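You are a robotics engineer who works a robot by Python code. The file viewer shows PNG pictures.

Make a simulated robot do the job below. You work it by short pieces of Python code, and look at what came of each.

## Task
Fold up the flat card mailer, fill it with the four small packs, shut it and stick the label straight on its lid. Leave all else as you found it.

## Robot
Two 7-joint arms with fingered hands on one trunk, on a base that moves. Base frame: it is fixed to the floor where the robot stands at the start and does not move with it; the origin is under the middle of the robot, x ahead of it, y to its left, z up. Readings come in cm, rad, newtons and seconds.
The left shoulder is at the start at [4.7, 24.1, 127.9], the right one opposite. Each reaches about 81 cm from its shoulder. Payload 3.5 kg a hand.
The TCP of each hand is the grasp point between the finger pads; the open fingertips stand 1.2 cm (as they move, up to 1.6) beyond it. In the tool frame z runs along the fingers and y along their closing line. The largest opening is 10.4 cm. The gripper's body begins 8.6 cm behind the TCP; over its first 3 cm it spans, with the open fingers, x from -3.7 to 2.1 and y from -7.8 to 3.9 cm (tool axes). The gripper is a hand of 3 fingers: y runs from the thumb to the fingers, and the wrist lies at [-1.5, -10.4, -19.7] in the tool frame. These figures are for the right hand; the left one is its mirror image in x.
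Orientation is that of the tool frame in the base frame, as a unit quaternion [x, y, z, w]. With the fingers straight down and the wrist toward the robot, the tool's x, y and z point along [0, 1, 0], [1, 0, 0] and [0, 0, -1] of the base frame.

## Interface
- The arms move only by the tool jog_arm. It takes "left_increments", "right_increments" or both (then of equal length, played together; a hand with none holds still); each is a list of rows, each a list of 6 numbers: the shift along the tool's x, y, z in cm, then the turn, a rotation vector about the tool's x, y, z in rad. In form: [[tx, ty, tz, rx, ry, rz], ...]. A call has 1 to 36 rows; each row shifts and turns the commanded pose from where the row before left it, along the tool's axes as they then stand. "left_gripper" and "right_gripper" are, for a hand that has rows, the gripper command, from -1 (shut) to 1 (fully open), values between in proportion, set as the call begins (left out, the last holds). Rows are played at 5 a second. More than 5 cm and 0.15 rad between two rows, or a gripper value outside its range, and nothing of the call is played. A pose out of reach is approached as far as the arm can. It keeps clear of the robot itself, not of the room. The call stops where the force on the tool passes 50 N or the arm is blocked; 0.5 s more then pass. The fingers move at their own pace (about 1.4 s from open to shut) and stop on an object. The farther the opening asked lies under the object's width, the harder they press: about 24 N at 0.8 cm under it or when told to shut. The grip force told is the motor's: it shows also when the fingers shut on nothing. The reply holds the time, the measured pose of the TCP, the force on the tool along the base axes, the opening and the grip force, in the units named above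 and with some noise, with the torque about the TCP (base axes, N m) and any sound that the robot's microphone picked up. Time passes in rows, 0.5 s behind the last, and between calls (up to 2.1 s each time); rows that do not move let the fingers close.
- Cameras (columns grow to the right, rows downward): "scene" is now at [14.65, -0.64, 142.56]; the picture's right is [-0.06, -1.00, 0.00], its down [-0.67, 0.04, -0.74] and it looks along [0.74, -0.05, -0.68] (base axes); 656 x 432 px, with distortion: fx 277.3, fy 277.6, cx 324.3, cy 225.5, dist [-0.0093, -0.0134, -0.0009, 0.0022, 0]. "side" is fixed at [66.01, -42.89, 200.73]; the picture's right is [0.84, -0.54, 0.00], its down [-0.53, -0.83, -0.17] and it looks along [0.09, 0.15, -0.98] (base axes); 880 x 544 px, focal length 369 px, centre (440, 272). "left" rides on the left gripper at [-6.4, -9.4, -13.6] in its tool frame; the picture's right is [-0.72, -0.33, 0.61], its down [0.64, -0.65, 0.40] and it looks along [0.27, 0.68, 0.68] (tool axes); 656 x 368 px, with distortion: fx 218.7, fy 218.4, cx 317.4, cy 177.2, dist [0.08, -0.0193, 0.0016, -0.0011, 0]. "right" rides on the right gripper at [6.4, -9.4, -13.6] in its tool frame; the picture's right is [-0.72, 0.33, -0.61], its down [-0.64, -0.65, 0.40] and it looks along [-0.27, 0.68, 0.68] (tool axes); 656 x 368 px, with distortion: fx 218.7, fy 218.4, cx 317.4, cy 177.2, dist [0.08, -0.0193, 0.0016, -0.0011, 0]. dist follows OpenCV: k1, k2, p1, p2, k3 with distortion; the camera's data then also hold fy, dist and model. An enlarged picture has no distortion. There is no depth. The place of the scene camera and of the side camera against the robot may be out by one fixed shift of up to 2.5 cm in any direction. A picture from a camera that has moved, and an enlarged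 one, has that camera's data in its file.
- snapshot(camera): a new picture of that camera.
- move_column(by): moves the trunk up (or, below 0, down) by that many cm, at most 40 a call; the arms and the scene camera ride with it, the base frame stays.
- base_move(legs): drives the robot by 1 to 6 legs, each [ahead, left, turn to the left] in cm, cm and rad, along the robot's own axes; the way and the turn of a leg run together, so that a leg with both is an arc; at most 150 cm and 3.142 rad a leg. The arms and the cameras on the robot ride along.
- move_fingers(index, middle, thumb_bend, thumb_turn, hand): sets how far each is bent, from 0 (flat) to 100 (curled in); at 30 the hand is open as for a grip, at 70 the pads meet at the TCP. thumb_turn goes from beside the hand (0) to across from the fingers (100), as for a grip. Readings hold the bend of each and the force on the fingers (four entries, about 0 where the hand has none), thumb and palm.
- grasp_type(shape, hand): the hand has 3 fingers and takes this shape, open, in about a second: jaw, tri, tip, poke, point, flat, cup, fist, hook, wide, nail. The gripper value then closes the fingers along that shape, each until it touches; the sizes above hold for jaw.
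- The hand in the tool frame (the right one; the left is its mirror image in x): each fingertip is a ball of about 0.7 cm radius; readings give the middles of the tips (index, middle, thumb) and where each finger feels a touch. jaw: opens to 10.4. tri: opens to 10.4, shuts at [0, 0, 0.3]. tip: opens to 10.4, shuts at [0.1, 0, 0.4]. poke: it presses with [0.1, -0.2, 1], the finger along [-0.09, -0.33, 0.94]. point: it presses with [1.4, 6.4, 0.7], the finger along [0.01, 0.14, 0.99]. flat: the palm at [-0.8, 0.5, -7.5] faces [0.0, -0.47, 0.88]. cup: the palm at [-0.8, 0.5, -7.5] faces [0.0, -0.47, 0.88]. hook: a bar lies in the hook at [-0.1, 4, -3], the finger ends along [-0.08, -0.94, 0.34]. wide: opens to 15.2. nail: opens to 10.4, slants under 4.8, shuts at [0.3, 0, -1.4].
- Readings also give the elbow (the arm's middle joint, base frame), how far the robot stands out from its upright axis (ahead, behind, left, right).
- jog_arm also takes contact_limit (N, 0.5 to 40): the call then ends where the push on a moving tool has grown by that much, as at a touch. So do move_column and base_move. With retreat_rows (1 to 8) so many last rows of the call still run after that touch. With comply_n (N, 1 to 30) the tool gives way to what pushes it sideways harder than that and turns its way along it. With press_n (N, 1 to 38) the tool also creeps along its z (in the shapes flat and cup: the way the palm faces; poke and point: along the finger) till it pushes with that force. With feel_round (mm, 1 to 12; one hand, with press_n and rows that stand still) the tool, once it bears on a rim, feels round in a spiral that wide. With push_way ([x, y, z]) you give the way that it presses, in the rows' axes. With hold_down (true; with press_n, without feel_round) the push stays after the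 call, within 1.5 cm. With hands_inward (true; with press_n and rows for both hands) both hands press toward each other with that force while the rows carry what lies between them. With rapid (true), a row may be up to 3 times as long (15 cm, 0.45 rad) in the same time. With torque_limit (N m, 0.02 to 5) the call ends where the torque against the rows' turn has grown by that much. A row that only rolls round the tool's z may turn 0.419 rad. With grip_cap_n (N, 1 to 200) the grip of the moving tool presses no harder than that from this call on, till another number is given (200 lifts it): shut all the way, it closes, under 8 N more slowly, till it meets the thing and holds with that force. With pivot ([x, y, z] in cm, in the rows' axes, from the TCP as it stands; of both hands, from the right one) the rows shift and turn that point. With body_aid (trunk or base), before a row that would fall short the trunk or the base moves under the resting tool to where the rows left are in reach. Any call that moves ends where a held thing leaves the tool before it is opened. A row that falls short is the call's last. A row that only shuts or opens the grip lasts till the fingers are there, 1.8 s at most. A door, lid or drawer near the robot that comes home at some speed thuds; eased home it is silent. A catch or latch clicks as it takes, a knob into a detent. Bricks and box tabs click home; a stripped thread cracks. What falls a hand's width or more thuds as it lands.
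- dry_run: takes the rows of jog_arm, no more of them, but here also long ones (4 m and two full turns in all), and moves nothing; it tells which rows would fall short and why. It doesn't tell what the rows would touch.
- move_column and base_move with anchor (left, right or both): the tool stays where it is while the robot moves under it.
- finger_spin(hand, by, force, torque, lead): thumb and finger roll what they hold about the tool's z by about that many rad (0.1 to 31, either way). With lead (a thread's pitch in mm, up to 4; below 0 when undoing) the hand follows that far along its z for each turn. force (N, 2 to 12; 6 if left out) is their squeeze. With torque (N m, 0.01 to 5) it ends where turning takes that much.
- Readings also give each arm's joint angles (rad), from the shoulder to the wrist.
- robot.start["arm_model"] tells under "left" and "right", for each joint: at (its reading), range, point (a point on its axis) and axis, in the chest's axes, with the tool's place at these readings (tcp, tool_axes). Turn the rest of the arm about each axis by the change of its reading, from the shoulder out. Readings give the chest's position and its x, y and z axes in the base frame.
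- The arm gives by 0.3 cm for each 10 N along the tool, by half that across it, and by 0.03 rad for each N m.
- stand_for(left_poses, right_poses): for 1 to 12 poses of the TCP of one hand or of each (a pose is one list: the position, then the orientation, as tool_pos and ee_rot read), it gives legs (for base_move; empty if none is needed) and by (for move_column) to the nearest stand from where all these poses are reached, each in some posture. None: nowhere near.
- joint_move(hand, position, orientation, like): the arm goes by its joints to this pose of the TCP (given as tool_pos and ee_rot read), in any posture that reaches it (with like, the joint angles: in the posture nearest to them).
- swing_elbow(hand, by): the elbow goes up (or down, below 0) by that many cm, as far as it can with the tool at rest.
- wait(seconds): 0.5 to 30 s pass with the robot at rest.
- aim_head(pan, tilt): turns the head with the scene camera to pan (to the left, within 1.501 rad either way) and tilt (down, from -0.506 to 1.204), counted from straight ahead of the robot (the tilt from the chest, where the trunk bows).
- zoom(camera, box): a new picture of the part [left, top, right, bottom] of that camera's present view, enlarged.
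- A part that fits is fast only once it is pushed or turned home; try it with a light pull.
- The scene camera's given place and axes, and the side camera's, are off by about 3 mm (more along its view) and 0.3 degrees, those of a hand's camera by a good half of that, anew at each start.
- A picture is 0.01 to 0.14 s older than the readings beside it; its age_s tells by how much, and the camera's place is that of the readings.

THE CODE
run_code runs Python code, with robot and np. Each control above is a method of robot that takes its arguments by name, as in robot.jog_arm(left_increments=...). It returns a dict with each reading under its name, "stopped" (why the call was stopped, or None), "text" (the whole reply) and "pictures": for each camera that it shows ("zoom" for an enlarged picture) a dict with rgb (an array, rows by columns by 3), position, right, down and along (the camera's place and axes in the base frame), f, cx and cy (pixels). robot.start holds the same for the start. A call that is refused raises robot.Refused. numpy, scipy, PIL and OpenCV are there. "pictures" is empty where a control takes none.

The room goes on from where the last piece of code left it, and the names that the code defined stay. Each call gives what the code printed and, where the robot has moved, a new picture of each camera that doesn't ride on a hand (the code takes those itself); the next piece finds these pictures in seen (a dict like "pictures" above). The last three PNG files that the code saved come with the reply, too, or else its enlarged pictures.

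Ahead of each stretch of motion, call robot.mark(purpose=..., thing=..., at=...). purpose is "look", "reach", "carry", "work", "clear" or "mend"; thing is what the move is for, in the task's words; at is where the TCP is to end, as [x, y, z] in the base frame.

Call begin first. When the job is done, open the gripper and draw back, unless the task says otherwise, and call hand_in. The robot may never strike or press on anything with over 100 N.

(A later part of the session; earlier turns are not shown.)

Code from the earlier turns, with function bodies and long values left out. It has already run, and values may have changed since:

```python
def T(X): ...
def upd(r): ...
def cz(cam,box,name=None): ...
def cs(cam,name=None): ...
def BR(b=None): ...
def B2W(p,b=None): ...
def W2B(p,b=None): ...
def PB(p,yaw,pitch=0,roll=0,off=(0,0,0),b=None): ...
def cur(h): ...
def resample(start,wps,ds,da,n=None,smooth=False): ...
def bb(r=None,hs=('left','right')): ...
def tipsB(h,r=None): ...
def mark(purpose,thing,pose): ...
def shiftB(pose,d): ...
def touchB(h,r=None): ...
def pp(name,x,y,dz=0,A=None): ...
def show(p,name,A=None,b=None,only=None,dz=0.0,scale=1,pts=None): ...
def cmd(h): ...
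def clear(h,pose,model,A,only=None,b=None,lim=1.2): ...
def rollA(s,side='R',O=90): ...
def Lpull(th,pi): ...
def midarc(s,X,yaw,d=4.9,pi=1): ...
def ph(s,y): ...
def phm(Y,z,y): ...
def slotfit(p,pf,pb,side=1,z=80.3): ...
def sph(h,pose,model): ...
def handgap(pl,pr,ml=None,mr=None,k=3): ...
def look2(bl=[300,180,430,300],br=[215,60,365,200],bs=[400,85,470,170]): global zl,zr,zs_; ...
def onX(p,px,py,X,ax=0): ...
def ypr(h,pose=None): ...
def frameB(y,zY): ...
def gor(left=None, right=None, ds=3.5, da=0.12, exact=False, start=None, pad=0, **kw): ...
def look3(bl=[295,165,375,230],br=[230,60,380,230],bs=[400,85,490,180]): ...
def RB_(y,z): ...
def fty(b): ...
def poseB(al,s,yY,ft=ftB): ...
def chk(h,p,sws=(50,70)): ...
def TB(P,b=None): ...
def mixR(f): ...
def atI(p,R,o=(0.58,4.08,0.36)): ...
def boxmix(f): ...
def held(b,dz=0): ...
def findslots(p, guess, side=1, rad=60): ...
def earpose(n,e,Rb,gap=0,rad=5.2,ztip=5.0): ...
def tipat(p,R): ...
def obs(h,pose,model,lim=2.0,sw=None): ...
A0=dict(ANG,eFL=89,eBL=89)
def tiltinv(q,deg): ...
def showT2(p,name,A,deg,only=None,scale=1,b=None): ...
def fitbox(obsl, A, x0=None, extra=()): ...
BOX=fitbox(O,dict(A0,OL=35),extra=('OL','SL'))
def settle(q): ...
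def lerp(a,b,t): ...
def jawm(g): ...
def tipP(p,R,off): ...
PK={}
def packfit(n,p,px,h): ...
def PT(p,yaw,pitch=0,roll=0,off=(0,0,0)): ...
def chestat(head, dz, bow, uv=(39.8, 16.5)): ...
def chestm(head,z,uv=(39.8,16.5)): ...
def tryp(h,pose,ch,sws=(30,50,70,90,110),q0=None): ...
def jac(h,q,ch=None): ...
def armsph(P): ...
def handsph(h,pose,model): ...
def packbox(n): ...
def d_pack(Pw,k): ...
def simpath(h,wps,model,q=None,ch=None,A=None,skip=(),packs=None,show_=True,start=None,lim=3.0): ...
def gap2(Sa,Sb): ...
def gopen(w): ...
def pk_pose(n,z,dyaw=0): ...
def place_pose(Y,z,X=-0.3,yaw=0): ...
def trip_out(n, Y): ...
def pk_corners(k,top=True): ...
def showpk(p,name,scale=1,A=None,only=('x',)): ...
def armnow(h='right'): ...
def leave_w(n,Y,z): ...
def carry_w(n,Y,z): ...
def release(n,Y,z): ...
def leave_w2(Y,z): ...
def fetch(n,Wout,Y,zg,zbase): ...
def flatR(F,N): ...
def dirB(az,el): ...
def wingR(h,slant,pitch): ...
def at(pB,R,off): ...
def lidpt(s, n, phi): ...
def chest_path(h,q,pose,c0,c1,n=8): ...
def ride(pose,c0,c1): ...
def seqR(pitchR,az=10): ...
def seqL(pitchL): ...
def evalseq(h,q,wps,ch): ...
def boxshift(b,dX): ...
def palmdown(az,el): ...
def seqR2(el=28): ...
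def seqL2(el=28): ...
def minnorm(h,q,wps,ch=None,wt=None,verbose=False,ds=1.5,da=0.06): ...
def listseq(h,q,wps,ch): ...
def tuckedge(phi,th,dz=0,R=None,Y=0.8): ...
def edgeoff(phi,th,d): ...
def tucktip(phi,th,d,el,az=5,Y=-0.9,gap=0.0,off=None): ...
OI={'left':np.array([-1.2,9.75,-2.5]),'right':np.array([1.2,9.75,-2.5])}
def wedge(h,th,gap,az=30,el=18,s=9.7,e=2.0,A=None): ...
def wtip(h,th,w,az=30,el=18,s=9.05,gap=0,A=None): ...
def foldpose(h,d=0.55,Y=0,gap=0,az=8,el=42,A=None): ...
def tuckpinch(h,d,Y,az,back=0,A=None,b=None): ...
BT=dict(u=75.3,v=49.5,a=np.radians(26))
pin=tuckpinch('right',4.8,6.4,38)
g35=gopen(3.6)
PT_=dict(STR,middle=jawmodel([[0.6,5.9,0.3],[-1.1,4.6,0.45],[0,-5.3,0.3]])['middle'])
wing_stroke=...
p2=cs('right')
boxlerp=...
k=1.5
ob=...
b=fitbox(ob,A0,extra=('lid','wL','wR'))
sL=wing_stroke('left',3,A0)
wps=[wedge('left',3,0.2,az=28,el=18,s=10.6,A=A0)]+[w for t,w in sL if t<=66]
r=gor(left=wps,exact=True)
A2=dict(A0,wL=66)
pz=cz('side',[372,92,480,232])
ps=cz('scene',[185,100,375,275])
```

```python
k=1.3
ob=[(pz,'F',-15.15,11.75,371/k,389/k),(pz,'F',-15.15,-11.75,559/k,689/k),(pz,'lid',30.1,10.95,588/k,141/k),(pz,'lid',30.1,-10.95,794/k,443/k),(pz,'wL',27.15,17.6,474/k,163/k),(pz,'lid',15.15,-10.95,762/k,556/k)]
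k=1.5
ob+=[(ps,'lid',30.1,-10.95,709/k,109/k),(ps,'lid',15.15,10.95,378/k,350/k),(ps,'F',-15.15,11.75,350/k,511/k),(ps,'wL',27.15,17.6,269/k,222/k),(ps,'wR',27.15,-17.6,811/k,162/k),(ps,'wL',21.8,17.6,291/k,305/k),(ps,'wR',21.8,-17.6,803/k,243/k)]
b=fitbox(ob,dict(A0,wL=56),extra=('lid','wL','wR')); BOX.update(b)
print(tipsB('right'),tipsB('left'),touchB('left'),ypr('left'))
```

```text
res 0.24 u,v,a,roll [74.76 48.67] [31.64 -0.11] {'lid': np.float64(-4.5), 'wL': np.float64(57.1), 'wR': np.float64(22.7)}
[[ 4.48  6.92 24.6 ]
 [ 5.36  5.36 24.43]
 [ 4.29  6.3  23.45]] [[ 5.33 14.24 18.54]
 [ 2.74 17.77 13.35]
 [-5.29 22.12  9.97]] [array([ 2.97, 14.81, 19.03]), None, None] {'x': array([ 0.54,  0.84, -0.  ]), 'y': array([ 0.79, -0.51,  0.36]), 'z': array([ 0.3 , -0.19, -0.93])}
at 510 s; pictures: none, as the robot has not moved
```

```python
A0.update(lid=-4.5,wL=57,wR=22.7,tuck=74)
def wtip2(h,th,w,az,el,s,gap,off,A=None):
    sg=1 if h=='left' else -1; n='wL' if h=='left' else 'wR'; A=dict(A or A0,**{n:th})
    p=pp(n,15.15+s,sg*(10.95+w),-(0.15+0.7+gap),A); return at(p,palmdown(-sg*az,el),off)
offL=np.array([-0.55,10.05,-3.0])
print(W2B(wtip2('left',57,4.6,33,18,10.7,-0.2,offL)[0]),W2B(cmd('left')[0]))
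S2=[(t,wtip2('left',t,4.6-0.007*(t-57),az,18,10.6,-0.2,offL)) for t,az in ((70,32),(85,31),(100,30),(115,29),(130,28),(143,27),(154,26),(163,25))]
for t,w in S2: print(t,W2B(w[0]+w[1].apply(offL)).round(1),clear('left',w,PT_,dict(A0,wL=t),lim=1.0),'|',handgap(w,cur('right'),PT_,None,k=1))
r=gor(left=[w for t,w in S2],exact=True)
print(tipsB('right'),tipsB('left'),touchB('left'),r['left_fingertips'])
A2=dict(A0,wL=163)
pz=cz('side',[372,92,480,232]); ps=cz('scene',[185,100,375,275]); p2=cs('right')
show(pz,'c.png',A2,only=['tuck','lid','F','wL','wR'],scale=1.3); show(ps,'b.png',A2,only=['tuck','lid','F','wL','wR'],scale=1.5); show(p2,'a.png',A2,only=['tuck','lid','wL','F'],scale=1.5)
```

```text
[-1.67 18.99 12.18] [-1.59 18.62 12.15]
70 [ 4.5 13.1 18.5] index0/wL:-0.73o | Lindex0/Rthumb1:7.25
85 [ 4.2 12.  18.5] index0/wL:-0.65o | Lindex1/Rthumb1:6.34
100 [ 4.1 10.8 18.5] index0/wL:-0.54o | Lindex2/Rthumb2:5.44
115 [ 4.4  9.8 18.5] index0/wL:-0.42o | Lindex2/Rthumb2:4.59
130 [ 4.9  8.8 18.5] index0/wL:-0.29o | Lindex3/Rthumb2:3.83
143 [ 5.6  8.1 18.4] index0/wL:-0.17o | Lindex4/Rthumb2:3.28
154 [ 6.2  7.7 18.4] index0/wL:-0.07o | Lindex4/Rthumb2:2.97
163 [ 6.7  7.5 18.3] index0/wL:0.01o | Lindex5/Rthumb2:2.85
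t 512.2 stopped: None
  >> left joints allow a turn about the tool's z of: [1.222, -2.094]
  L B [-0.36 11.83 11.9 ] F [-2.05  2.56 -0.4 ] w 13.71 g 1.0 ff [2.3, 0.0, 0.1, 0.1, 0.0, 0.1] elbT [25.29 57.74 96.63]
  R B [ 4.49  6.29 24.24] F [ 1.55 -2.27  1.8 ] w 0.0 g 23.9 ff [15.7, 7.6, 0.0, 0.0, 22.7, 0.0] elbT [48.23 14.87 98.02]
[[ 4.69  6.99 24.54]
 [ 5.27  5.7  24.33]
 [ 4.5   6.37 23.39]] [[ 6.67  7.69 17.52]
 [ 3.93 10.99 13.14]
 [-4.55 14.29  9.7 ]] [array([ 7.43,  7.68, 17.91]), None, None] [[-0.71, 9.62, -2.29], [1.09, 4.4, 0.38], [0.41, -5.31, 0.3]]
at 512 s; pictures: scene, side, c.png, b.png, a.png
```

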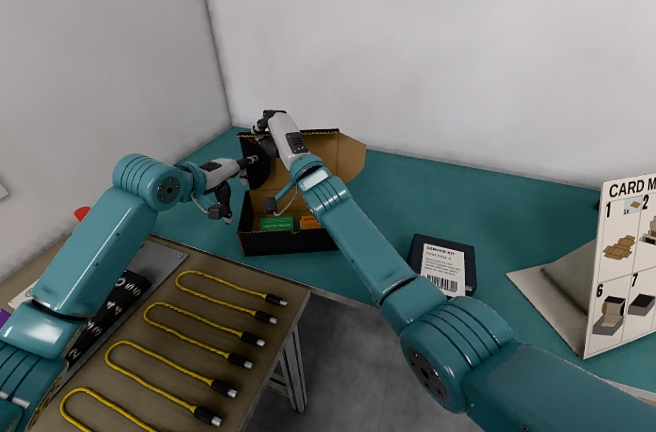

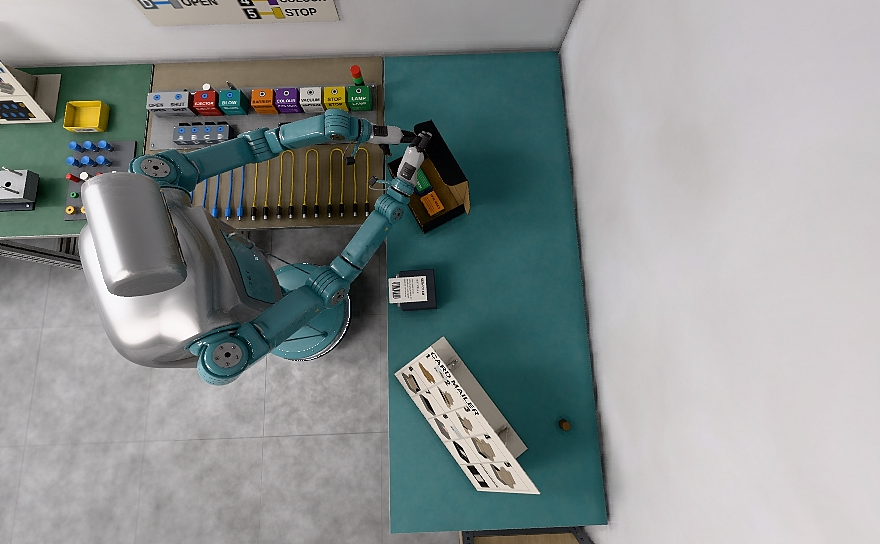

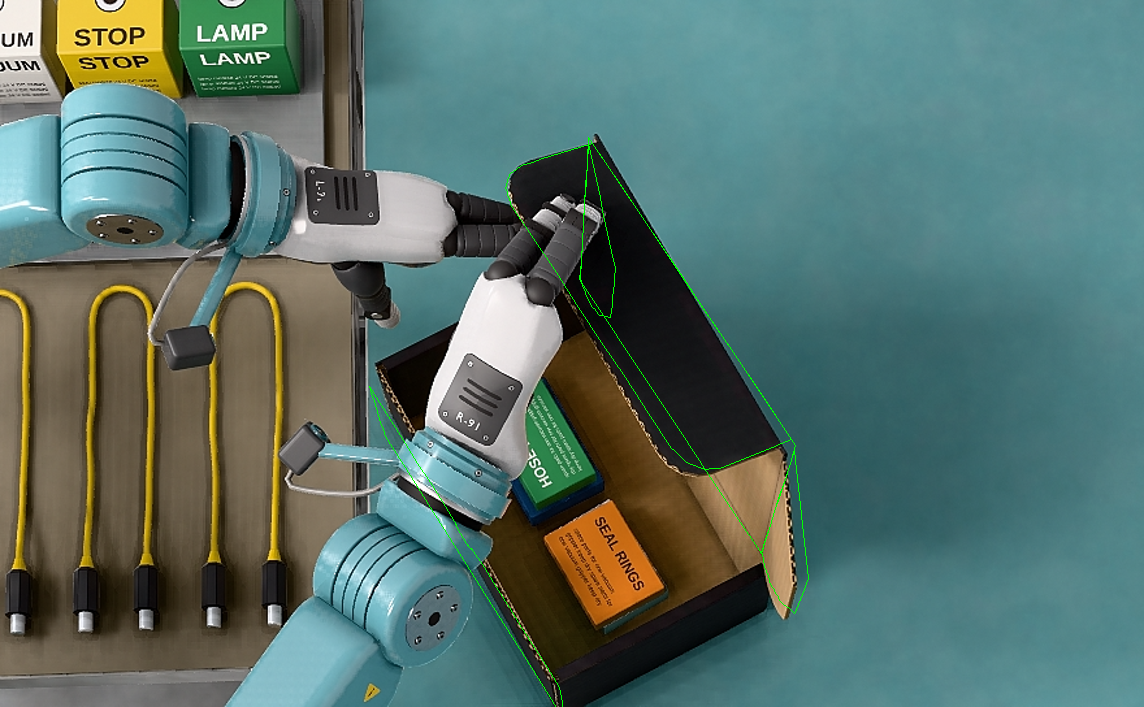

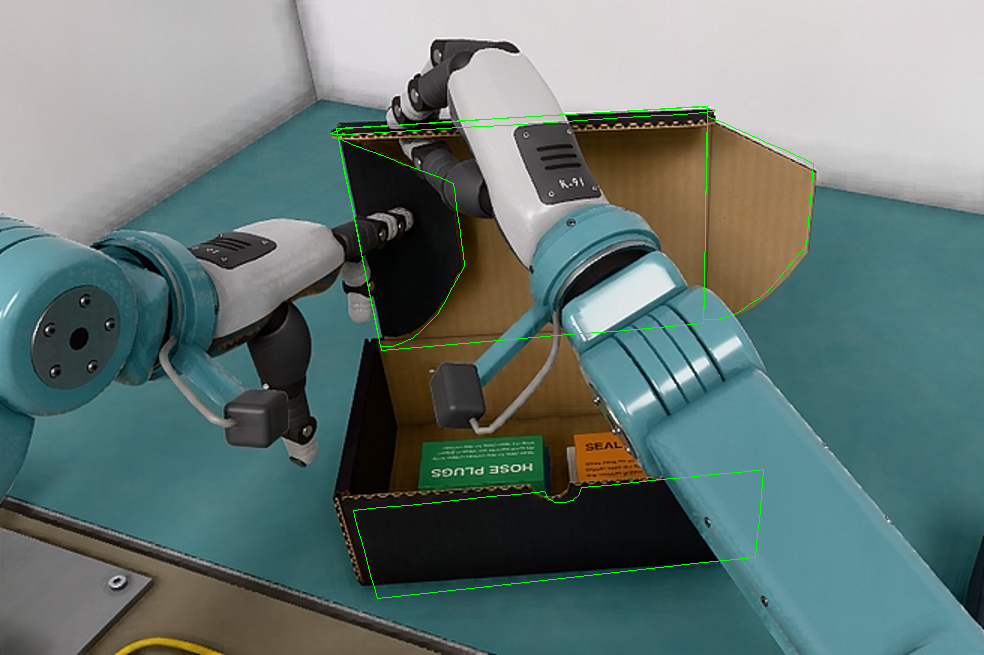

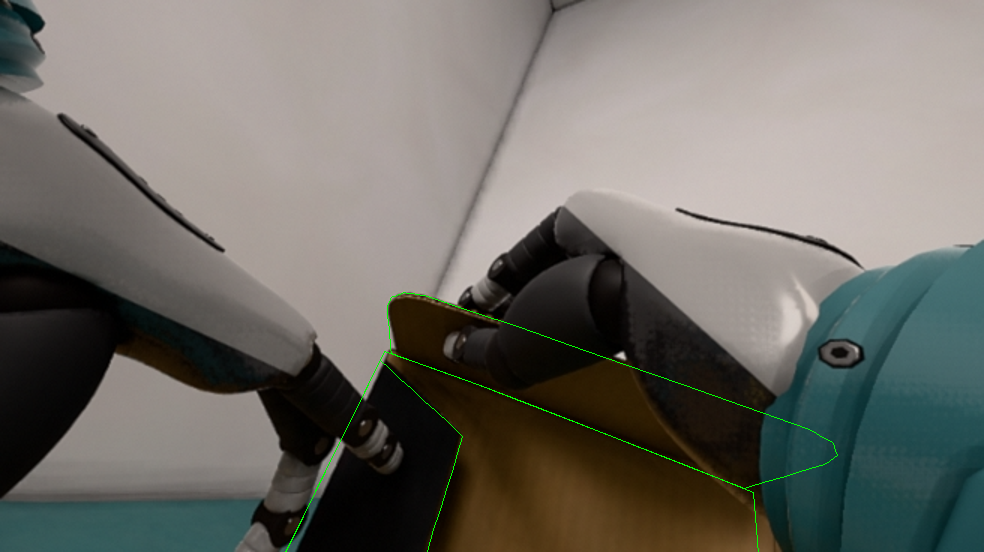

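```python
c=cmd('left')
rel=[(t,wtip2('left',t,4.6-0.007*(t-57),az,18,10.4,-0.1,offL)) for t,az in ((163,25),(150,26),(137,27),(124,28),(111,29),(99,30),(88,30),(77,31),(66,31))]
wps=[shiftB(c,(0.35,-0.1,0)),shiftB(c,(0.65,-0.15,0)),shiftB(c,(0.65,-0.15,0))]+[w for t,w in rel]
r=gor(left=wps,exact=True)
print(tipsB('right'),tipsB('left'),touchB('left'),r['left_fingertips'])
A2=dict(A0,wL=90)
pz=cz('side',[372,92,480,232]); ps=cz('scene',[185,100,375,275]); p2=cs('right')
show(pz,'c.png',A2,only=['tuck','lid','F','wL','wR'],scale=1.5); show(ps,'b.png',A2,only=['tuck','lid','F','wL','wR'],scale=1.5); show(p2,'a.png',A2,only=['tuck','lid','wL','F'],scale=1.5)
```

```text
t 515.3 stopped: None
  >> left joints allow a turn about the tool's z of: [1.396, -2.618]
  L B [-2.33 18.27 11.96] F [-0.28 -0.91  0.3 ] w 13.86 g 0.0 ff [0.1, 0.0, 0.1, 0.0, 0.1, 0.1] elbT [20.3  61.49 97.15]
  R B [ 4.45  6.29 24.27] F [ 0.31 -0.69 -0.3 ] w 0.0 g 24.4 ff [15.9, 7.1, 0.0, 0.1, 22.5, 0.0] elbT [48.19 14.64 97.92]
[[ 4.65  6.99 24.57]
 [ 5.23  5.7  24.36]
 [ 4.37  6.39 23.48]] [[ 4.15 13.1  17.8 ]
 [ 1.88 17.04 13.18]
 [-6.28 21.11  9.78]] [] [[-1.13, 9.75, -2.52], [1.09, 4.4, 0.38], [0.41, -5.31, 0.3]]
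at 515 s; pictures: scene, side, c.png, b.png, a.png
```

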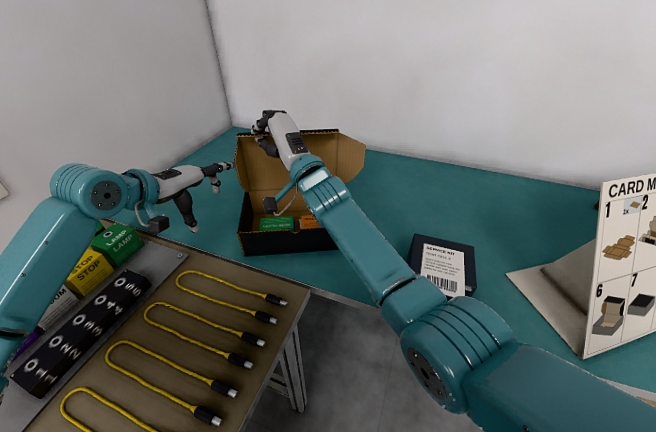

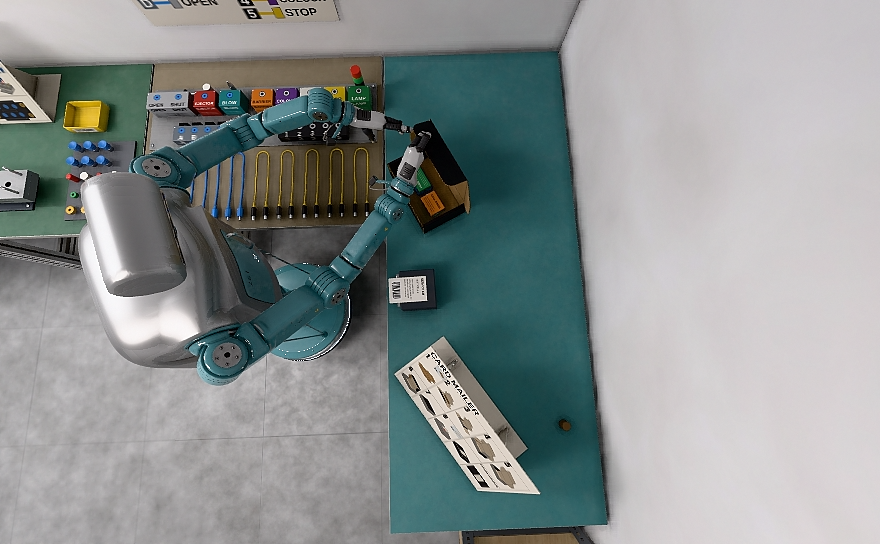

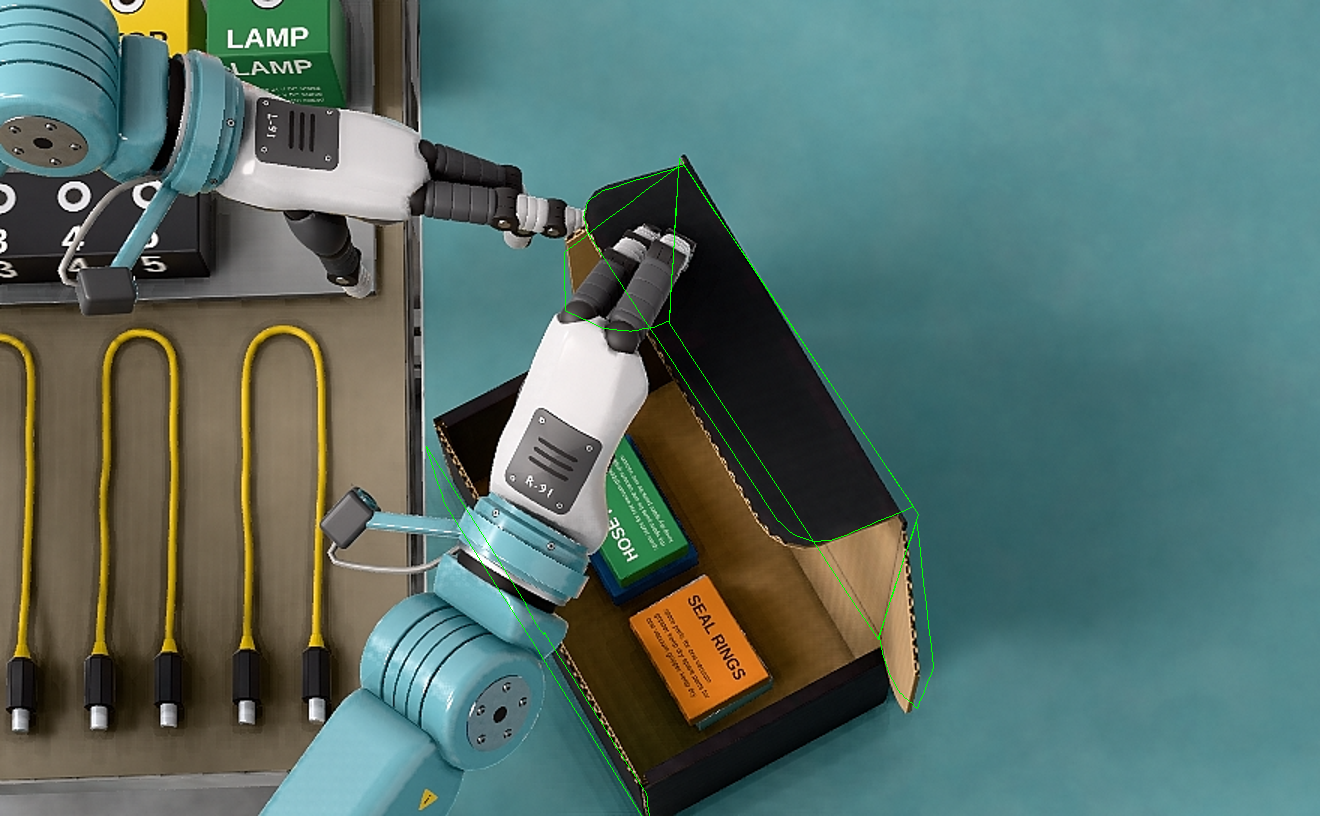

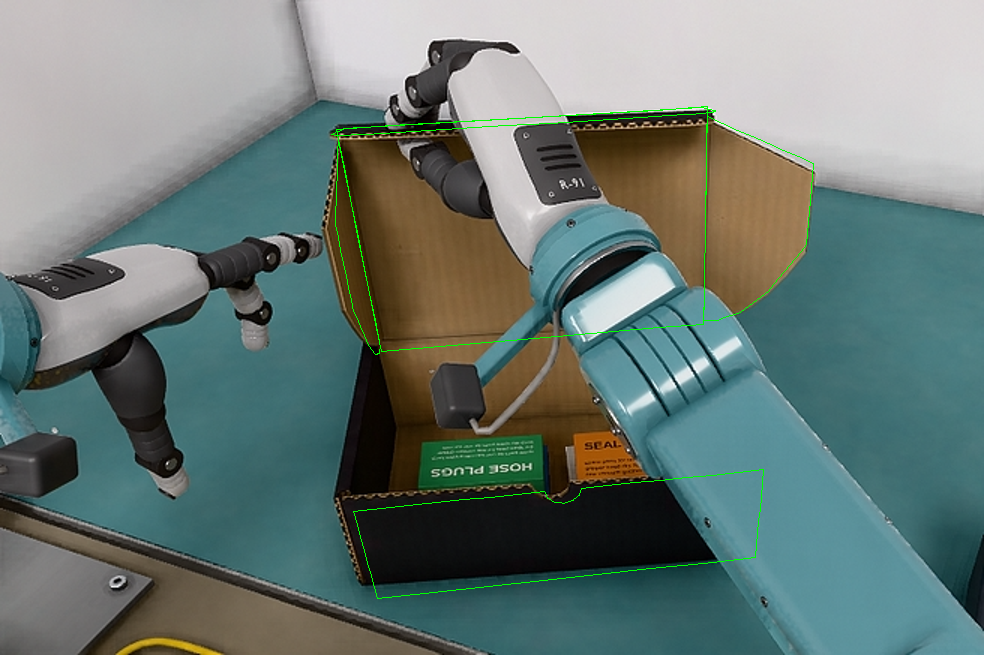

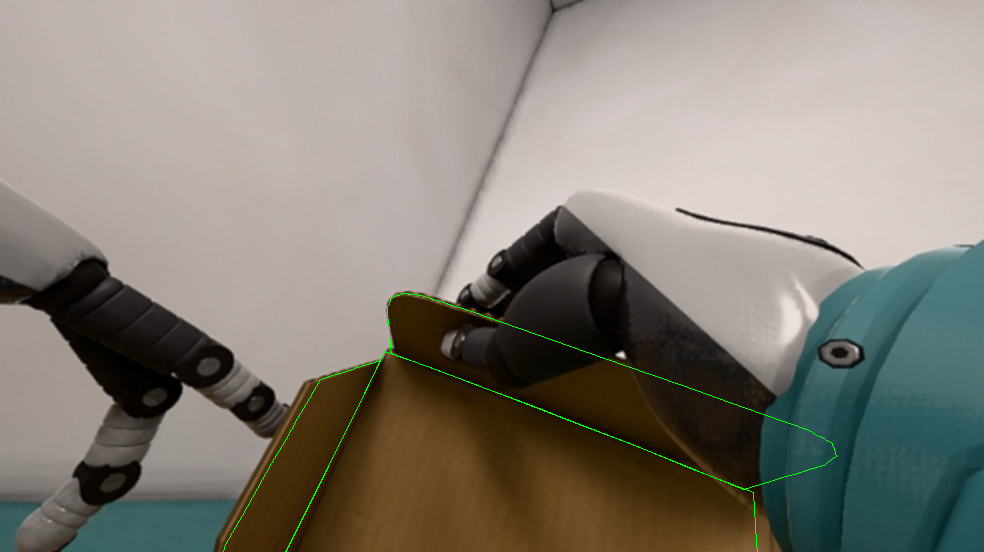

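```python
k=1.5
ob=[(pz,'F',-15.15,11.75,439/k,426/k),(pz,'F',-15.15,-11.75,641/k,780/k),(pz,'lid',30.1,10.95,683/k,160/k),(pz,'lid',30.1,-10.95,903/k,517/k),(pz,'wL',27.15,17.6,567/k,240/k),(pz,'lid',15.15,-10.95,879/k,643/k),
    (ps,'lid',30.1,-10.95,709/k,112/k),(ps,'lid',15.15,10.95,378/k,344/k),(ps,'F',-15.15,11.75,340/k,497/k),(ps,'wL',27.15,17.6,324/k,226/k),(ps,'wR',27.15,-17.6,813/k,172/k),(ps,'wL',21.8,17.6,344/k,312/k),(ps,'wR',21.8,-17.6,805/k,252/k),(p2,'wL',27.15,17.6,307/k,382/k)]
b=fitbox(ob,dict(A0,wL=86),extra=('lid','wL','wR')); BOX.update(b)
print(tipsB('right'),tipsB('left'))
```

```text
res 0.29 u,v,a,roll [75.05 49.3 ] [28.97 -0.11] {'lid': np.float64(-1.5), 'wL': np.float64(87.2), 'wR': np.float64(24.0)}
[[ 3.76  6.79 24.57]
 [ 4.4   5.53 24.36]
 [ 3.5   6.18 23.48]] [[ 2.97 12.87 17.8 ]
 [ 0.52 16.7  13.18]
 [-7.82 20.38  9.78]]
at 515 s; pictures: none, as the robot has not moved
```

```python
A0.update(lid=-1.5,wL=87,wR=23.5,tuck=70)
for n,xy in (('blue',(-0.2,4.7)),('green',(-0.3,4.7)),('white',(-0.2,-4.8)),('orange',(-0.2,-4.7))): PK[n].update(c=T(B2W((*xy,0)))[:2],yaw=np.degrees(BOX['a']))
cR=cur('right'); back=lambda p,d:(p[0]-p[1].apply([0,0,d]),p[1])
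WR1=[back(cR,0.1),back(cR,5.5),shiftB(back(cR,8.5),(-1.5,-3,0))]
qr,SR1=simpath('right',WR1,jawm(g35),A=A0)
r0=wedge('right',23.5,0.9,az=28,el=18,s=10.6,A=A0); rpre=shiftB(r0,(-0.8,-0.9,0))
WR2=[at((-1,-13,23),palmdown(30,10),OI['right']),at((3.5,-20,19.5),palmdown(28,16),OI['right']),rpre]
qr2,SR2=simpath('right',WR2,PT_,qr,A=A0)
pinL=tuckpinch('left',4.8,-6.4,38); preL=tuckpinch('left',4.8,-6.4,38,4.5)
WL2=[at((-3,13,21),palmdown(-32,10),OI['left']),PB((-6,5,24),-36,55,8),preL]
ql,SL2=simpath('left',WL2,jawm(0.3),A=A0); print(gap2(SR2,SL2))
listseq('left',ql,[pinL],None)
sR=wing_stroke('right',23.5,A0)
for t,w in sR: print(t,W2B(w[0]+w[1].apply(OI['right'])).round(1),clear('right',w,PT_,dict(A0,wR=t),lim=1.2),'|',handgap(pinL,w,jawm(-1),PT_,k=1))
listseq('right',qr2,[w for t,w in sR][::4]+[sR[-1][1]],None)
```

```text
right 8 pts; end q [ 0.81  0.09 -0.54  1.56 -0.12 -0.14  0.75] sw 22 elb [49.  4. 91.] board 23.4
     tuck:1.5@2(middle0) jlim:1.8@0(q2)
right 22 pts; end q [ 1.33  0.62 -1.05  1.19  1.25 -0.67 -0.11] sw 67 elb [ 59.  -7. 105.] board 8.7
     tuck:2.7@10(index0) wR:1.1@21(index0) BOARD:0.7@19(centre-8)
left 22 pts; end q [ 0.9   0.08 -0.5   1.36  0.35 -0.05  0.3 ] sw 23 elb [28. 50. 93.] board 55.9
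     tuck:2.7@18(middle0)
(np.float64(15.8), 21, 22)
      0 err0.0 [ 1.03  0.   -0.56  1.07  0.36  0.1   0.31] sw 25 elb [32. 48. 96.] wr [ 59.  49. 100.] bd 
23.5 [  7.7 -16.4  17.7] index3/wR:-0.38o | Lthumb0/Rindex3:10.94
30 [  7.1 -16.1  17.7] index3/wR:-0.33o | Lthumb0/Rindex2:10.58
41 [  6.1 -15.4  17.7] index3/wR:-0.24o | Lthumb0/Rindex2:9.85
53 [  5.2 -14.5  17.7] index3/wR:-0.12o | Lthumb0/Rindex2:8.98
66 [  3.8 -13.4  17.7] index2/wR:-0.26o | Lthumb0/Rindex1:7.99
82 [  3.4 -12.1  17.8] index0/wR:-0.22o | Lthumb0/Rindex1:7.05
98 [  3.4 -10.9  17.8] index0/wR:-0.21o | Lthumb1/Rindex2:6.06
114 [ 3.7 -9.7 17.7] index0/wR:-0.20o | Lthumb1/Rindex3:5.13
129 [ 4.3 -8.7 17.7] index0/wR:-0.19o | Lthumb2/Rindex4:4.30
143 [ 5.  -8.  17.7] index0/wR:-0.20o | Lthumb1/Rindex4:3.73
155 [ 5.7 -7.5 17.7] index0/wR:-0.21o | Lthumb1/Rindex4:3.41
166 [ 6.4 -7.2 17.7] index0/lid:0.70i index0/wR:-0.22o | Lthumb1/Rindex5:3.20
      0 err0.0 [ 1.35  0.54 -1.06  1.11  1.22 -0.66 -0.1 ] sw 66 elb [ 60.  -5. 105.] wr [ 78.  16. 107.] bd 10.3
      1 err0.0 [ 1.31  0.61 -1.09  1.39  1.   -0.7   0.21] sw 68 elb [ 59.  -7. 104.] wr [ 73.  17. 107.] bd 11.7
      2 err0.0 [ 1.31  0.49 -1.11  1.41  0.74 -0.78  0.47] sw 65 elb [ 59.  -3. 103.] wr [ 70.  22. 107.] bd 13.4
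      3 err0.0 [ 1.33  0.39 -1.11  1.3   0.67 -0.8   0.53] sw 64 elb [ 59.  -0. 104.] wr [ 70.  25. 107.] bd 15.6
at 515 s; pictures: none, as the robot has not moved
```

```python
BT=dict(u=75.0,v=50.2,a=np.radians(21)); Bn=dict(BOX)
c=cmd('right'); rel=(W2B(c[0]),BR().inv()*c[1])
wps=[(B2W(rel[0],boxlerp(Bn,BT,t)),BR(boxlerp(Bn,BT,t))*rel[1]) for t in (0.15,0.5,0.85,1.0)]
lw=at((-2.5,14.5,20.5),palmdown(-32,10),OI['left'])
mark('carry','card mailer',wps[-1])
r=gor(right=wps,left=resample(cmd('left'),[lw],3,0.1,n=4),exact=True)
BOX.update(BT)
cR=cur('right'); WR1=[cR,back(cR,0.6),back(cR,3.2),back(cR,5.8),shiftB(back(cR,8.0),(-1.0,-2.2,0))]
mark('clear','mailer tuck',WR1[-1])
r=gor(right=WR1,exact=True,right_gripper=float(g35))
r=upd(robot.move_fingers(hand='right',index=0,middle=42,thumb_bend=33))
pz=cz('side',[372,92,480,232]); ps=cz('scene',[185,100,375,275])
show(pz,'c.png',A0,only=['tuck','lid','F','wL','wR'],scale=1.5); show(ps,'b.png',A0,only=['tuck','lid','F','wL','wR'],scale=1.5)
print(tipsB('right'),r['right_bend'])
```

```text
t 517.1 stopped: None
  >> left joints allow a turn about the tool's z of: [2.967, -4.014]
  >> right joints allow a turn about the tool's z of: [0.0, -1.047]
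  L B [-8.07 19.41 13.66] F [-0.09  1.4  -0.6 ] w 13.86 g 0.0 ff [0.0, 0.0, 0.0, 0.1, 0.0, 0.0] elbT [13.75 62.74 96.02]
  R B [ 4.72  6.29 24.35] F [-0.53  1.87  0.9 ] w 0.0 g 23.8 ff [15.4, 7.6, 0.0, 0.0, 22.4, 0.0] elbT [45.95 17.63 99.34]
t 519.8 stopped: None
  >> right joints allow a turn about the tool's z of: [0.0, -5.585]
  L B [-10.94  17.25  13.65] F [ 0.04  0.31 -0.3 ] w 13.86 g 0.1 ff [0.0, 0.1, 0.1, 0.0, 0.0, 0.0] elbT [13.75 62.74 96.02]
  R B [-3.64 -0.81 26.64] F [ 0.57 -0.29  0.1 ] w 3.52 g 0.1 ff [0.0, 0.0, 0.0, 0.1, 0.0, 0.0] elbT [43.19 10.94 90.67]
[[-1.9  -0.63 34.16]
 [-1.12 -1.64 30.2 ]
 [-5.01 -1.05 21.22]] [16.0, 42.0, 34.0, 100.0]
at 521 s; pictures: scene, side, c.png, b.png
```

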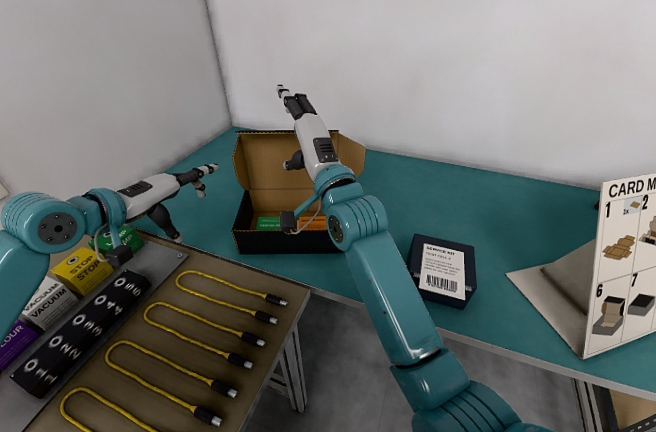

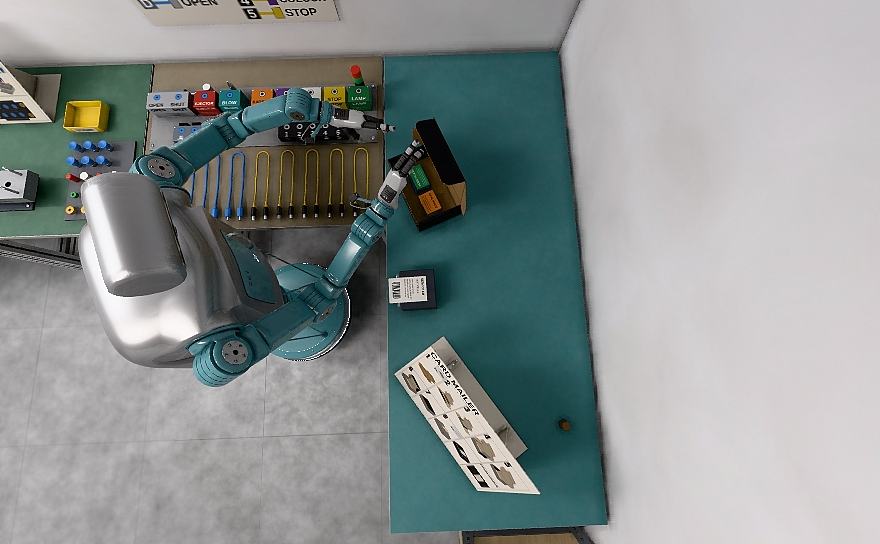

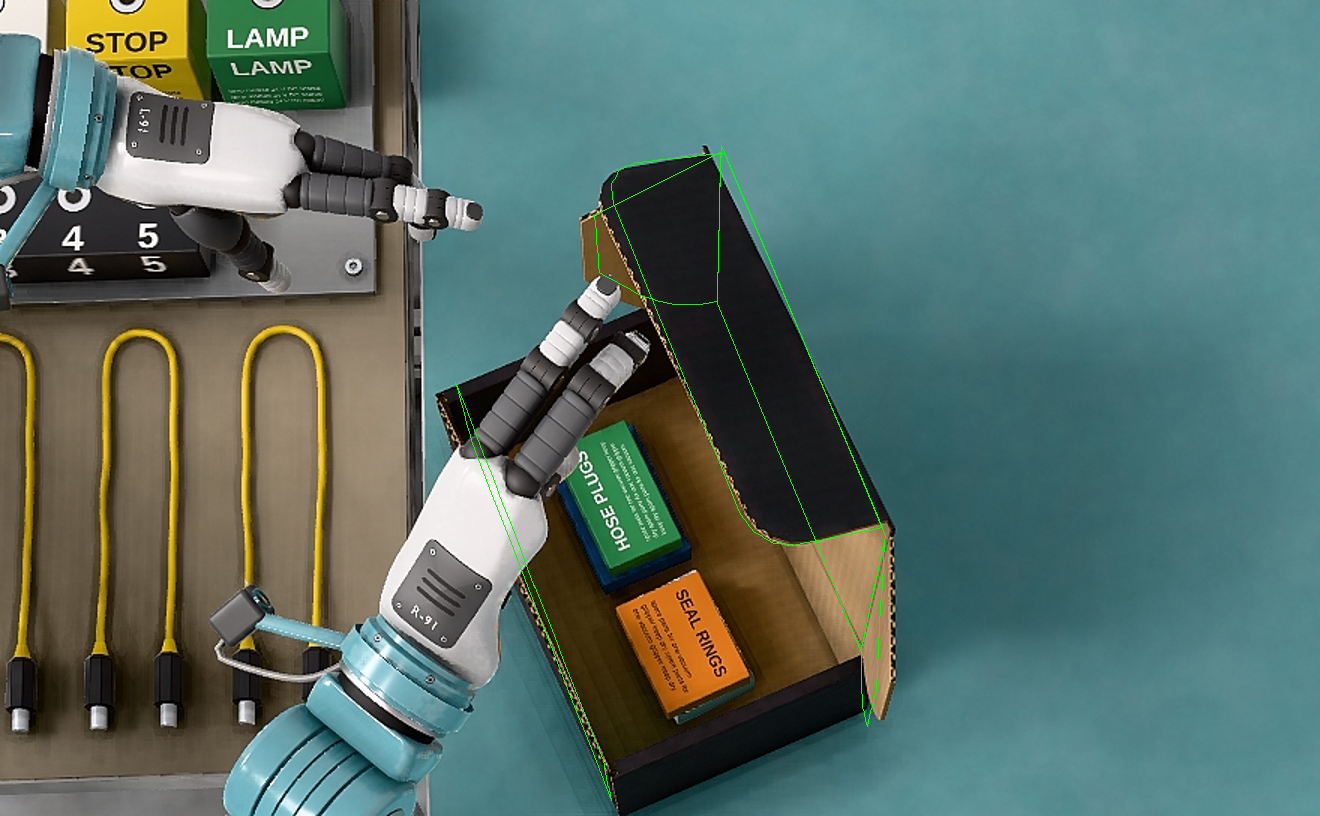

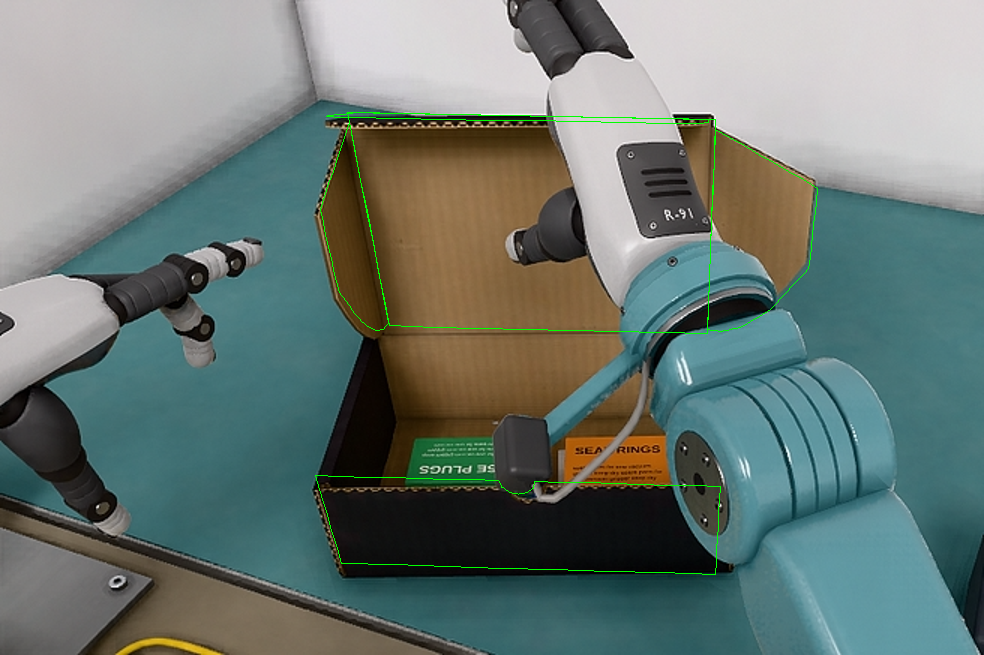

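```python
def setpk():
    for n,xy in (('blue',(-0.2,4.7)),('green',(-0.3,4.7)),('white',(-0.2,-4.8)),('orange',(-0.2,-4.7))): PK[n].update(c=T(B2W((*xy,0)))[:2],yaw=np.degrees(BOX['a']))
k=1.5
ob=[(pz,'F',-15.15,11.75,441/k,402/k),(pz,'F',-15.15,-11.75,611/k,775/k),(pz,'lid',30.1,10.95,706/k,151/k),(pz,'lid',30.1,-10.95,889/k,525/k),(pz,'wL',27.15,17.6,582/k,221/k),(pz,'lid',15.15,-10.95,862/k,650/k),
    (ps,'lid',15.15,10.95,386/k,335/k),(ps,'F',-15.15,11.75,319/k,488/k),(ps,'wL',27.15,17.6,317/k,218/k),(ps,'wR',27.15,-17.6,814/k,184/k),(ps,'wL',21.8,17.6,335/k,300/k),(ps,'wR',21.8,-17.6,806/k,264/k),(ps,'tuck',37.05,8.4,358/k,124/k)]
b=fitbox(ob,A0,extra=('lid','wL','wR','tuck')); BOX.update(b); setpk()
```

```text
res 0.25 u,v,a,roll [74.69 49.68] [23.98 -0.24] {'lid': np.float64(-2.7), 'wL': np.float64(85.5), 'wR': np.float64(26.4), 'tuck': np.float64(71.4)}
at 521 s; pictures: none, as the robot has not moved
```

```python
A0.update(lid=-2.4,wL=86,wR=25,tuck=71)
r0=wedge('right',25,0.9,az=28,el=18,s=10.6,A=A0); rpre=shiftB(r0,(-0.6,-0.6,0))
WR2=[at((-2,-12,27),palmdown(32,-5),OI['right']),at((2.5,-19.5,20.5),palmdown(28,13),OI['right']),rpre]
qr2,SR2=simpath('right',WR2,PT_,A=A0)
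pinL=tuckpinch('left',4.8,-6.4,38); preL=tuckpinch('left',4.8,-6.4,38,4.5)
WL2=[PB((-9,12,19),-34,40,4),PB((-6,4,24),-36,58,8),preL]
ql,SL2=simpath('left',WL2,jawm(0.5),A=A0); g=gap2(SR2,SL2); print(g)
if g[0]>3:
    mark('reach','mailer right wing',rpre)
    r=gor(left=WL2,right=WR2,ds=3.5,da=0.14,left_gripper=float(g35),grip_cap_n=60); armnow(); armnow('left')
    print(tipsB('left'),tipsB('right'),r['right_fingertips'])
    p1=cs('left'); show(p1,'a.png',A0,only=['tuck','lid','wR','F'],scale=1.5)
    pz=cz('side',[372,100,492,250]); show(pz,'c.png',A0,only=['tuck','lid','F','wL','wR'],scale=1.3)
```

```text
right 22 pts; end q [ 1.    0.39 -0.42  1.39  0.74 -1.01 -0.11] sw 33 elb [55. -3. 97.] board 12.9
     tuck:2.4@6(middle0) wR:0.9@21(index1) disp:2.9@19(thumb0) jlim:2.2@0(q2)
left 19 pts; end q [ 1.    0.22 -0.68  1.33  0.81  0.04  0.07] sw 36 elb [28. 54. 95.] board 58.0
     
(np.float64(14.1), 10, 22)
t 523.6 stopped: None
  >> left joints allow a turn about the tool's z of: [5.061, -0.349]
  >> right joints allow a turn about the tool's z of: [2.269, -1.047]
  L B [ 0.18 -3.41 25.74] F [-0.69 -0.11  0.8 ] w 3.52 g 0.0 ff [0.0, 0.1, 0.0, 0.1, 0.0, 0.1] elbT [27.64 54.15 95.51]
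  R B [ -0.47 -22.94  12.01] F [-1.31  0.61  0.3 ] w 14.11 g 0.1 ff [0.1, 0.0, 0.0, 0.0, 0.0, 0.0] elbT [ 57.78  -7.21 100.52]
   arm right q [1.143, 0.579, -0.778, 1.4, 0.887, -0.843, 0.106] sw 54 elb [ 58.  -7. 101.] board/disp (11.6, 17.6)
   arm left q [1.004, 0.244, -0.705, 1.333, 0.932, 0.056, -0.019] sw 38 elb [28. 54. 96.] board/disp (58.1, 34.2)
[[ 1.01 -4.16 28.12]
 [ 2.05 -2.82 27.72]
 [-0.55 -3.6  23.19]] [[  6.2  -18.01  17.9 ]
 [  3.7  -21.95  13.17]
 [ -4.72 -25.74   9.89]] [[1.21, 9.77, -2.57], [-1.09, 4.29, 0.4], [-0.46, -5.49, 0.17]]
at 524 s; pictures: scene, side, a.png, c.png
```

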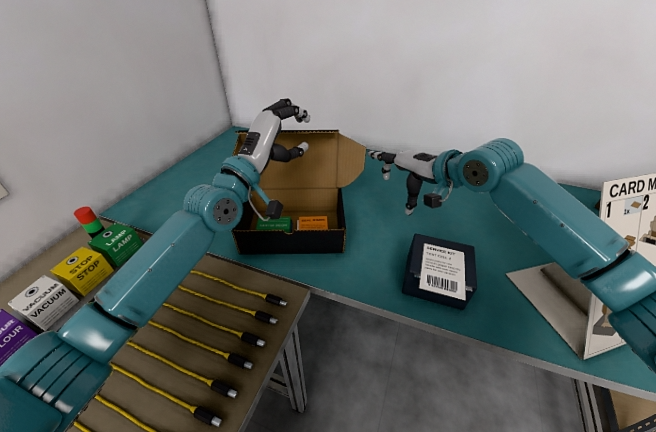

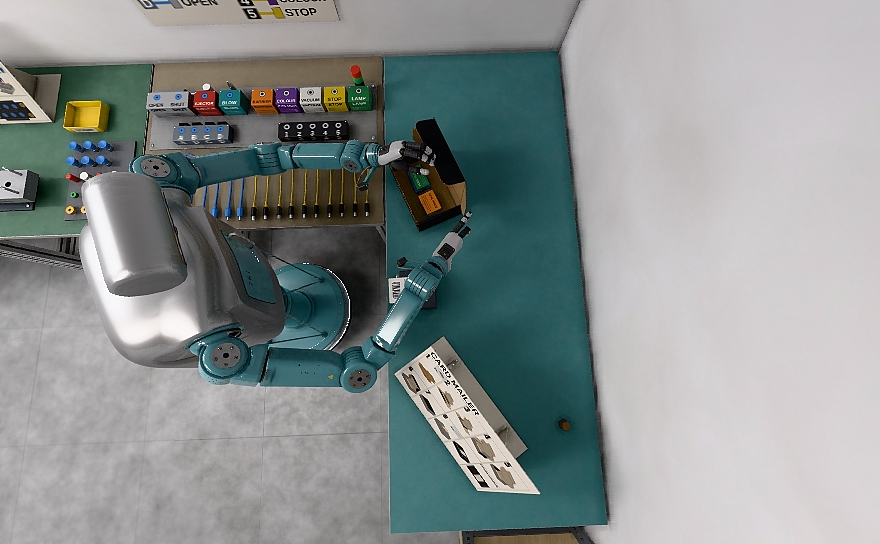

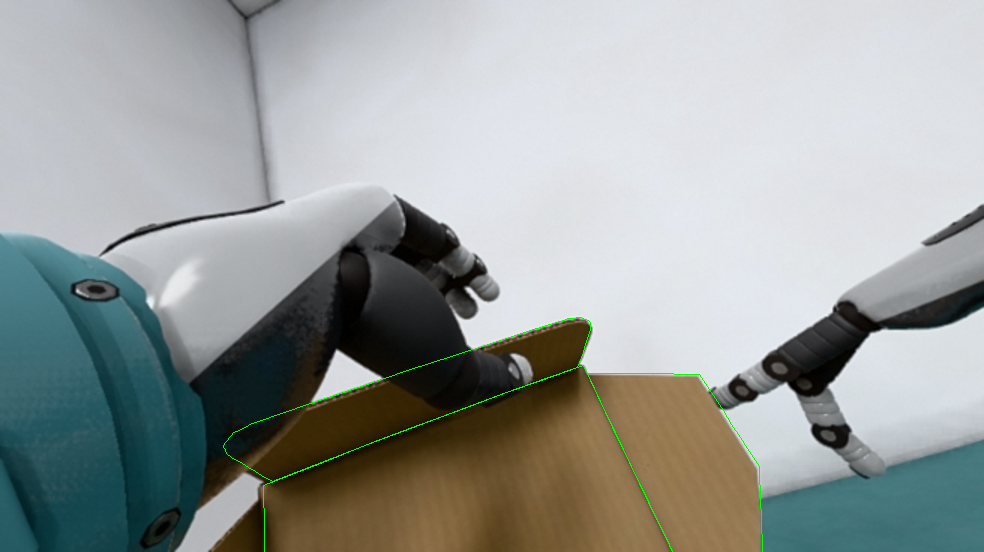

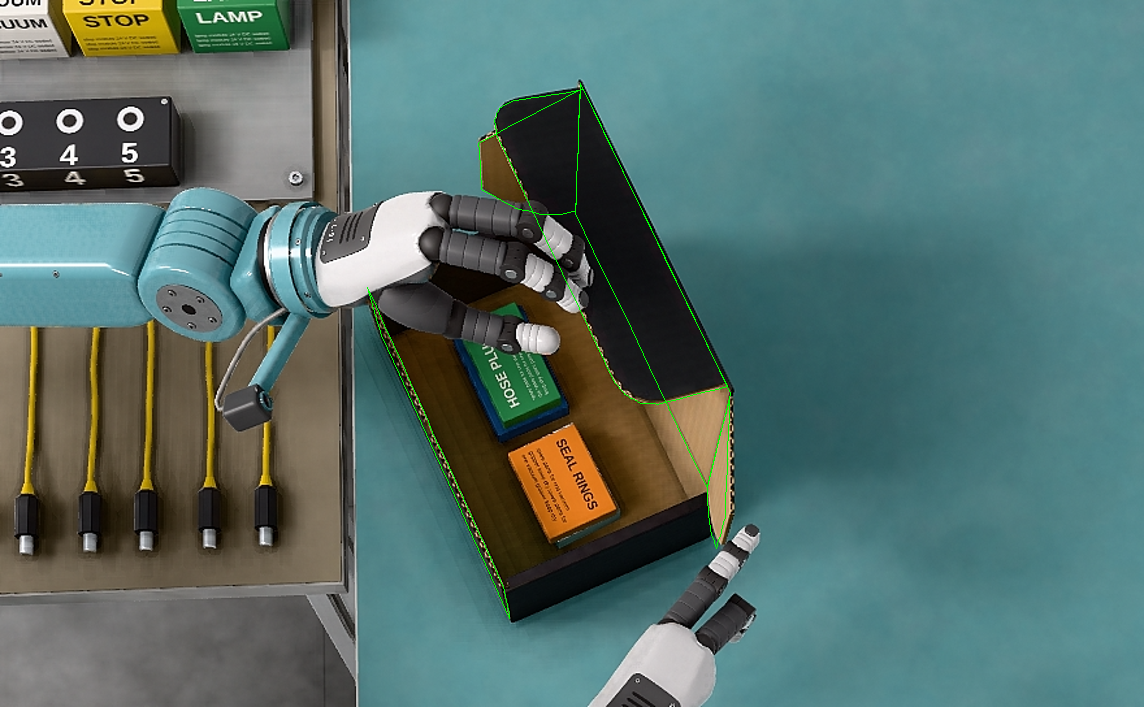

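```python
mark('reach','mailer tuck',pinL)
rc=wedge('right',25,0.4,az=28,el=18,s=10.6,A=A0)
r=gor(left=[pinL],right=[rc],ds=2.5)
r=upd(robot.jog_arm(left_increments=[[0]*6]*5,left_gripper=-1,grip_cap_n=60)); bb(r,('left',)); print(tipsB('left'))
offR=offL*[-1,1,1]
if r['left_grasp_force']>10:
    sR=[(t,wedge('right',t,g,az=28,el=18,s=10.6,A=A0)) for t,g in ((25,-0.5),(32,-0.9),(42,-1.0),(53,-1.0))]
    sR+=[(t,wtip2('right',t,4.7-0.007*(t-57),az,18,10.6,-0.25,offR)) for t,az in ((68,28),(84,28),(100,27),(115,27),(130,26),(143,25),(154,25),(163,24))]
    for t,w in sR: print(t,W2B(w[0]+w[1].apply(offR)).round(1),end='; ')
    mark('work','mailer right wing',sR[-1][1])
    r=gor(right=[w for t,w in sR],exact=True); armnow()
    print(tipsB('left'),tipsB('right'),touchB('right'),r['right_fingertips'])
A2=dict(A0,wR=160)
pz=cz('side',[372,100,492,250]); ps=cz('scene',[185,100,375,275]); p1=cs('left')
show(pz,'c.png',A2,only=['tuck','lid','F','wL','wR'],scale=1.3); show(ps,'b.png',A2,only=['tuck','lid','F','wL','wR'],scale=1.5); show(p1,'a.png',A2,only=['tuck','lid','wR','F'],scale=1.5)
```

```text
t 524.5 stopped: None
  >> left joints allow a turn about the tool's z of: [1.047, -0.175]
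  >> right joints allow a turn about the tool's z of: [2.094, -1.047]
  L B [ 3.37 -6.16 24.36] F [-0.52 -0.59  0.1 ] w 3.52 g 0.0 ff [0.0, 0.1, 0.1, 0.1, 0.1, 0.0] elbT [31.21 53.36 98.64]
  R B [  0.62 -21.98  11.91] F [-0.38  1.15  0.1 ] w 14.14 g 0.0 ff [0.1, 0.0, 0.0, 0.0, 0.1, 0.0] elbT [ 57.63  -5.77 100.87]
t 526.6 stopped: None
  >> left joints allow a turn about the tool's z of: [1.047, -0.175]
  L B [ 3.58 -6.22 24.53] F [-0.06 -0.92  0.7 ] w 0.0 g 23.9 ff [18.8, 6.0, 0.0, 0.0, 23.9, 0.0] elbT [31.38 53.18 98.61]
[[ 3.67 -6.89 24.85]
 [ 4.71 -5.41 24.68]
 [ 3.46 -6.41 23.64]]
25 [  8.1 -16.9  18.3]; 32 [  7.6 -16.2  18.3]; 42 [  6.9 -15.6  18.3]; 53 [  6.1 -14.8  18.4]; 68 [  4.  -13.2  18.4]; 84 [  3.7 -12.   18.4]; 100 [  3.7 -10.8  18.4]; 115 [ 4.  -9.7 18.4]; 130 [ 4.5 -8.7 18.4]; 143 [ 5.2 -8.  18.4]; 154 [ 5.8 -7.6 18.3]; 163 [ 6.4 -7.3 18.3]; t 529.5 stopped: None
  >> right joints allow a turn about the tool's z of: [1.745, -1.222]
  L B [ 3.61 -6.11 24.38] F [ 1.55  1.76 -0.6 ] w 0.0 g 24.0 ff [18.3, 6.4, 0.0, 0.0, 24.2, 0.1] elbT [31.33 52.89 98.68]
  R B [ -0.93 -11.21  11.93] F [-1.78 -1.59  0.5 ] w 14.12 g 1.2 ff [2.0, 0.0, 0.0, 0.1, 0.0, 0.0] elbT [56.45  1.07 99.11]
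   arm right q [1.155, 0.298, -0.833, 1.388, 0.485, -0.962, 0.433] sw 46 elb [57.  1. 99.] board/disp (17.6, 14.6)
[[ 3.7  -6.78 24.7 ]
 [ 4.65 -5.37 24.38]
 [ 3.48 -6.3  23.49]] [[  5.94  -6.68  18.02]
 [  3.3  -10.52  13.09]
 [ -5.38 -13.68   9.81]] [array([ 6.92, -6.81, 18.17]), None, None] [[1.35, 9.76, -2.78], [-1.09, 4.29, 0.4], [-0.46, -5.49, 0.17]]
at 530 s; pictures: scene, side, c.png, b.png, a.png
```

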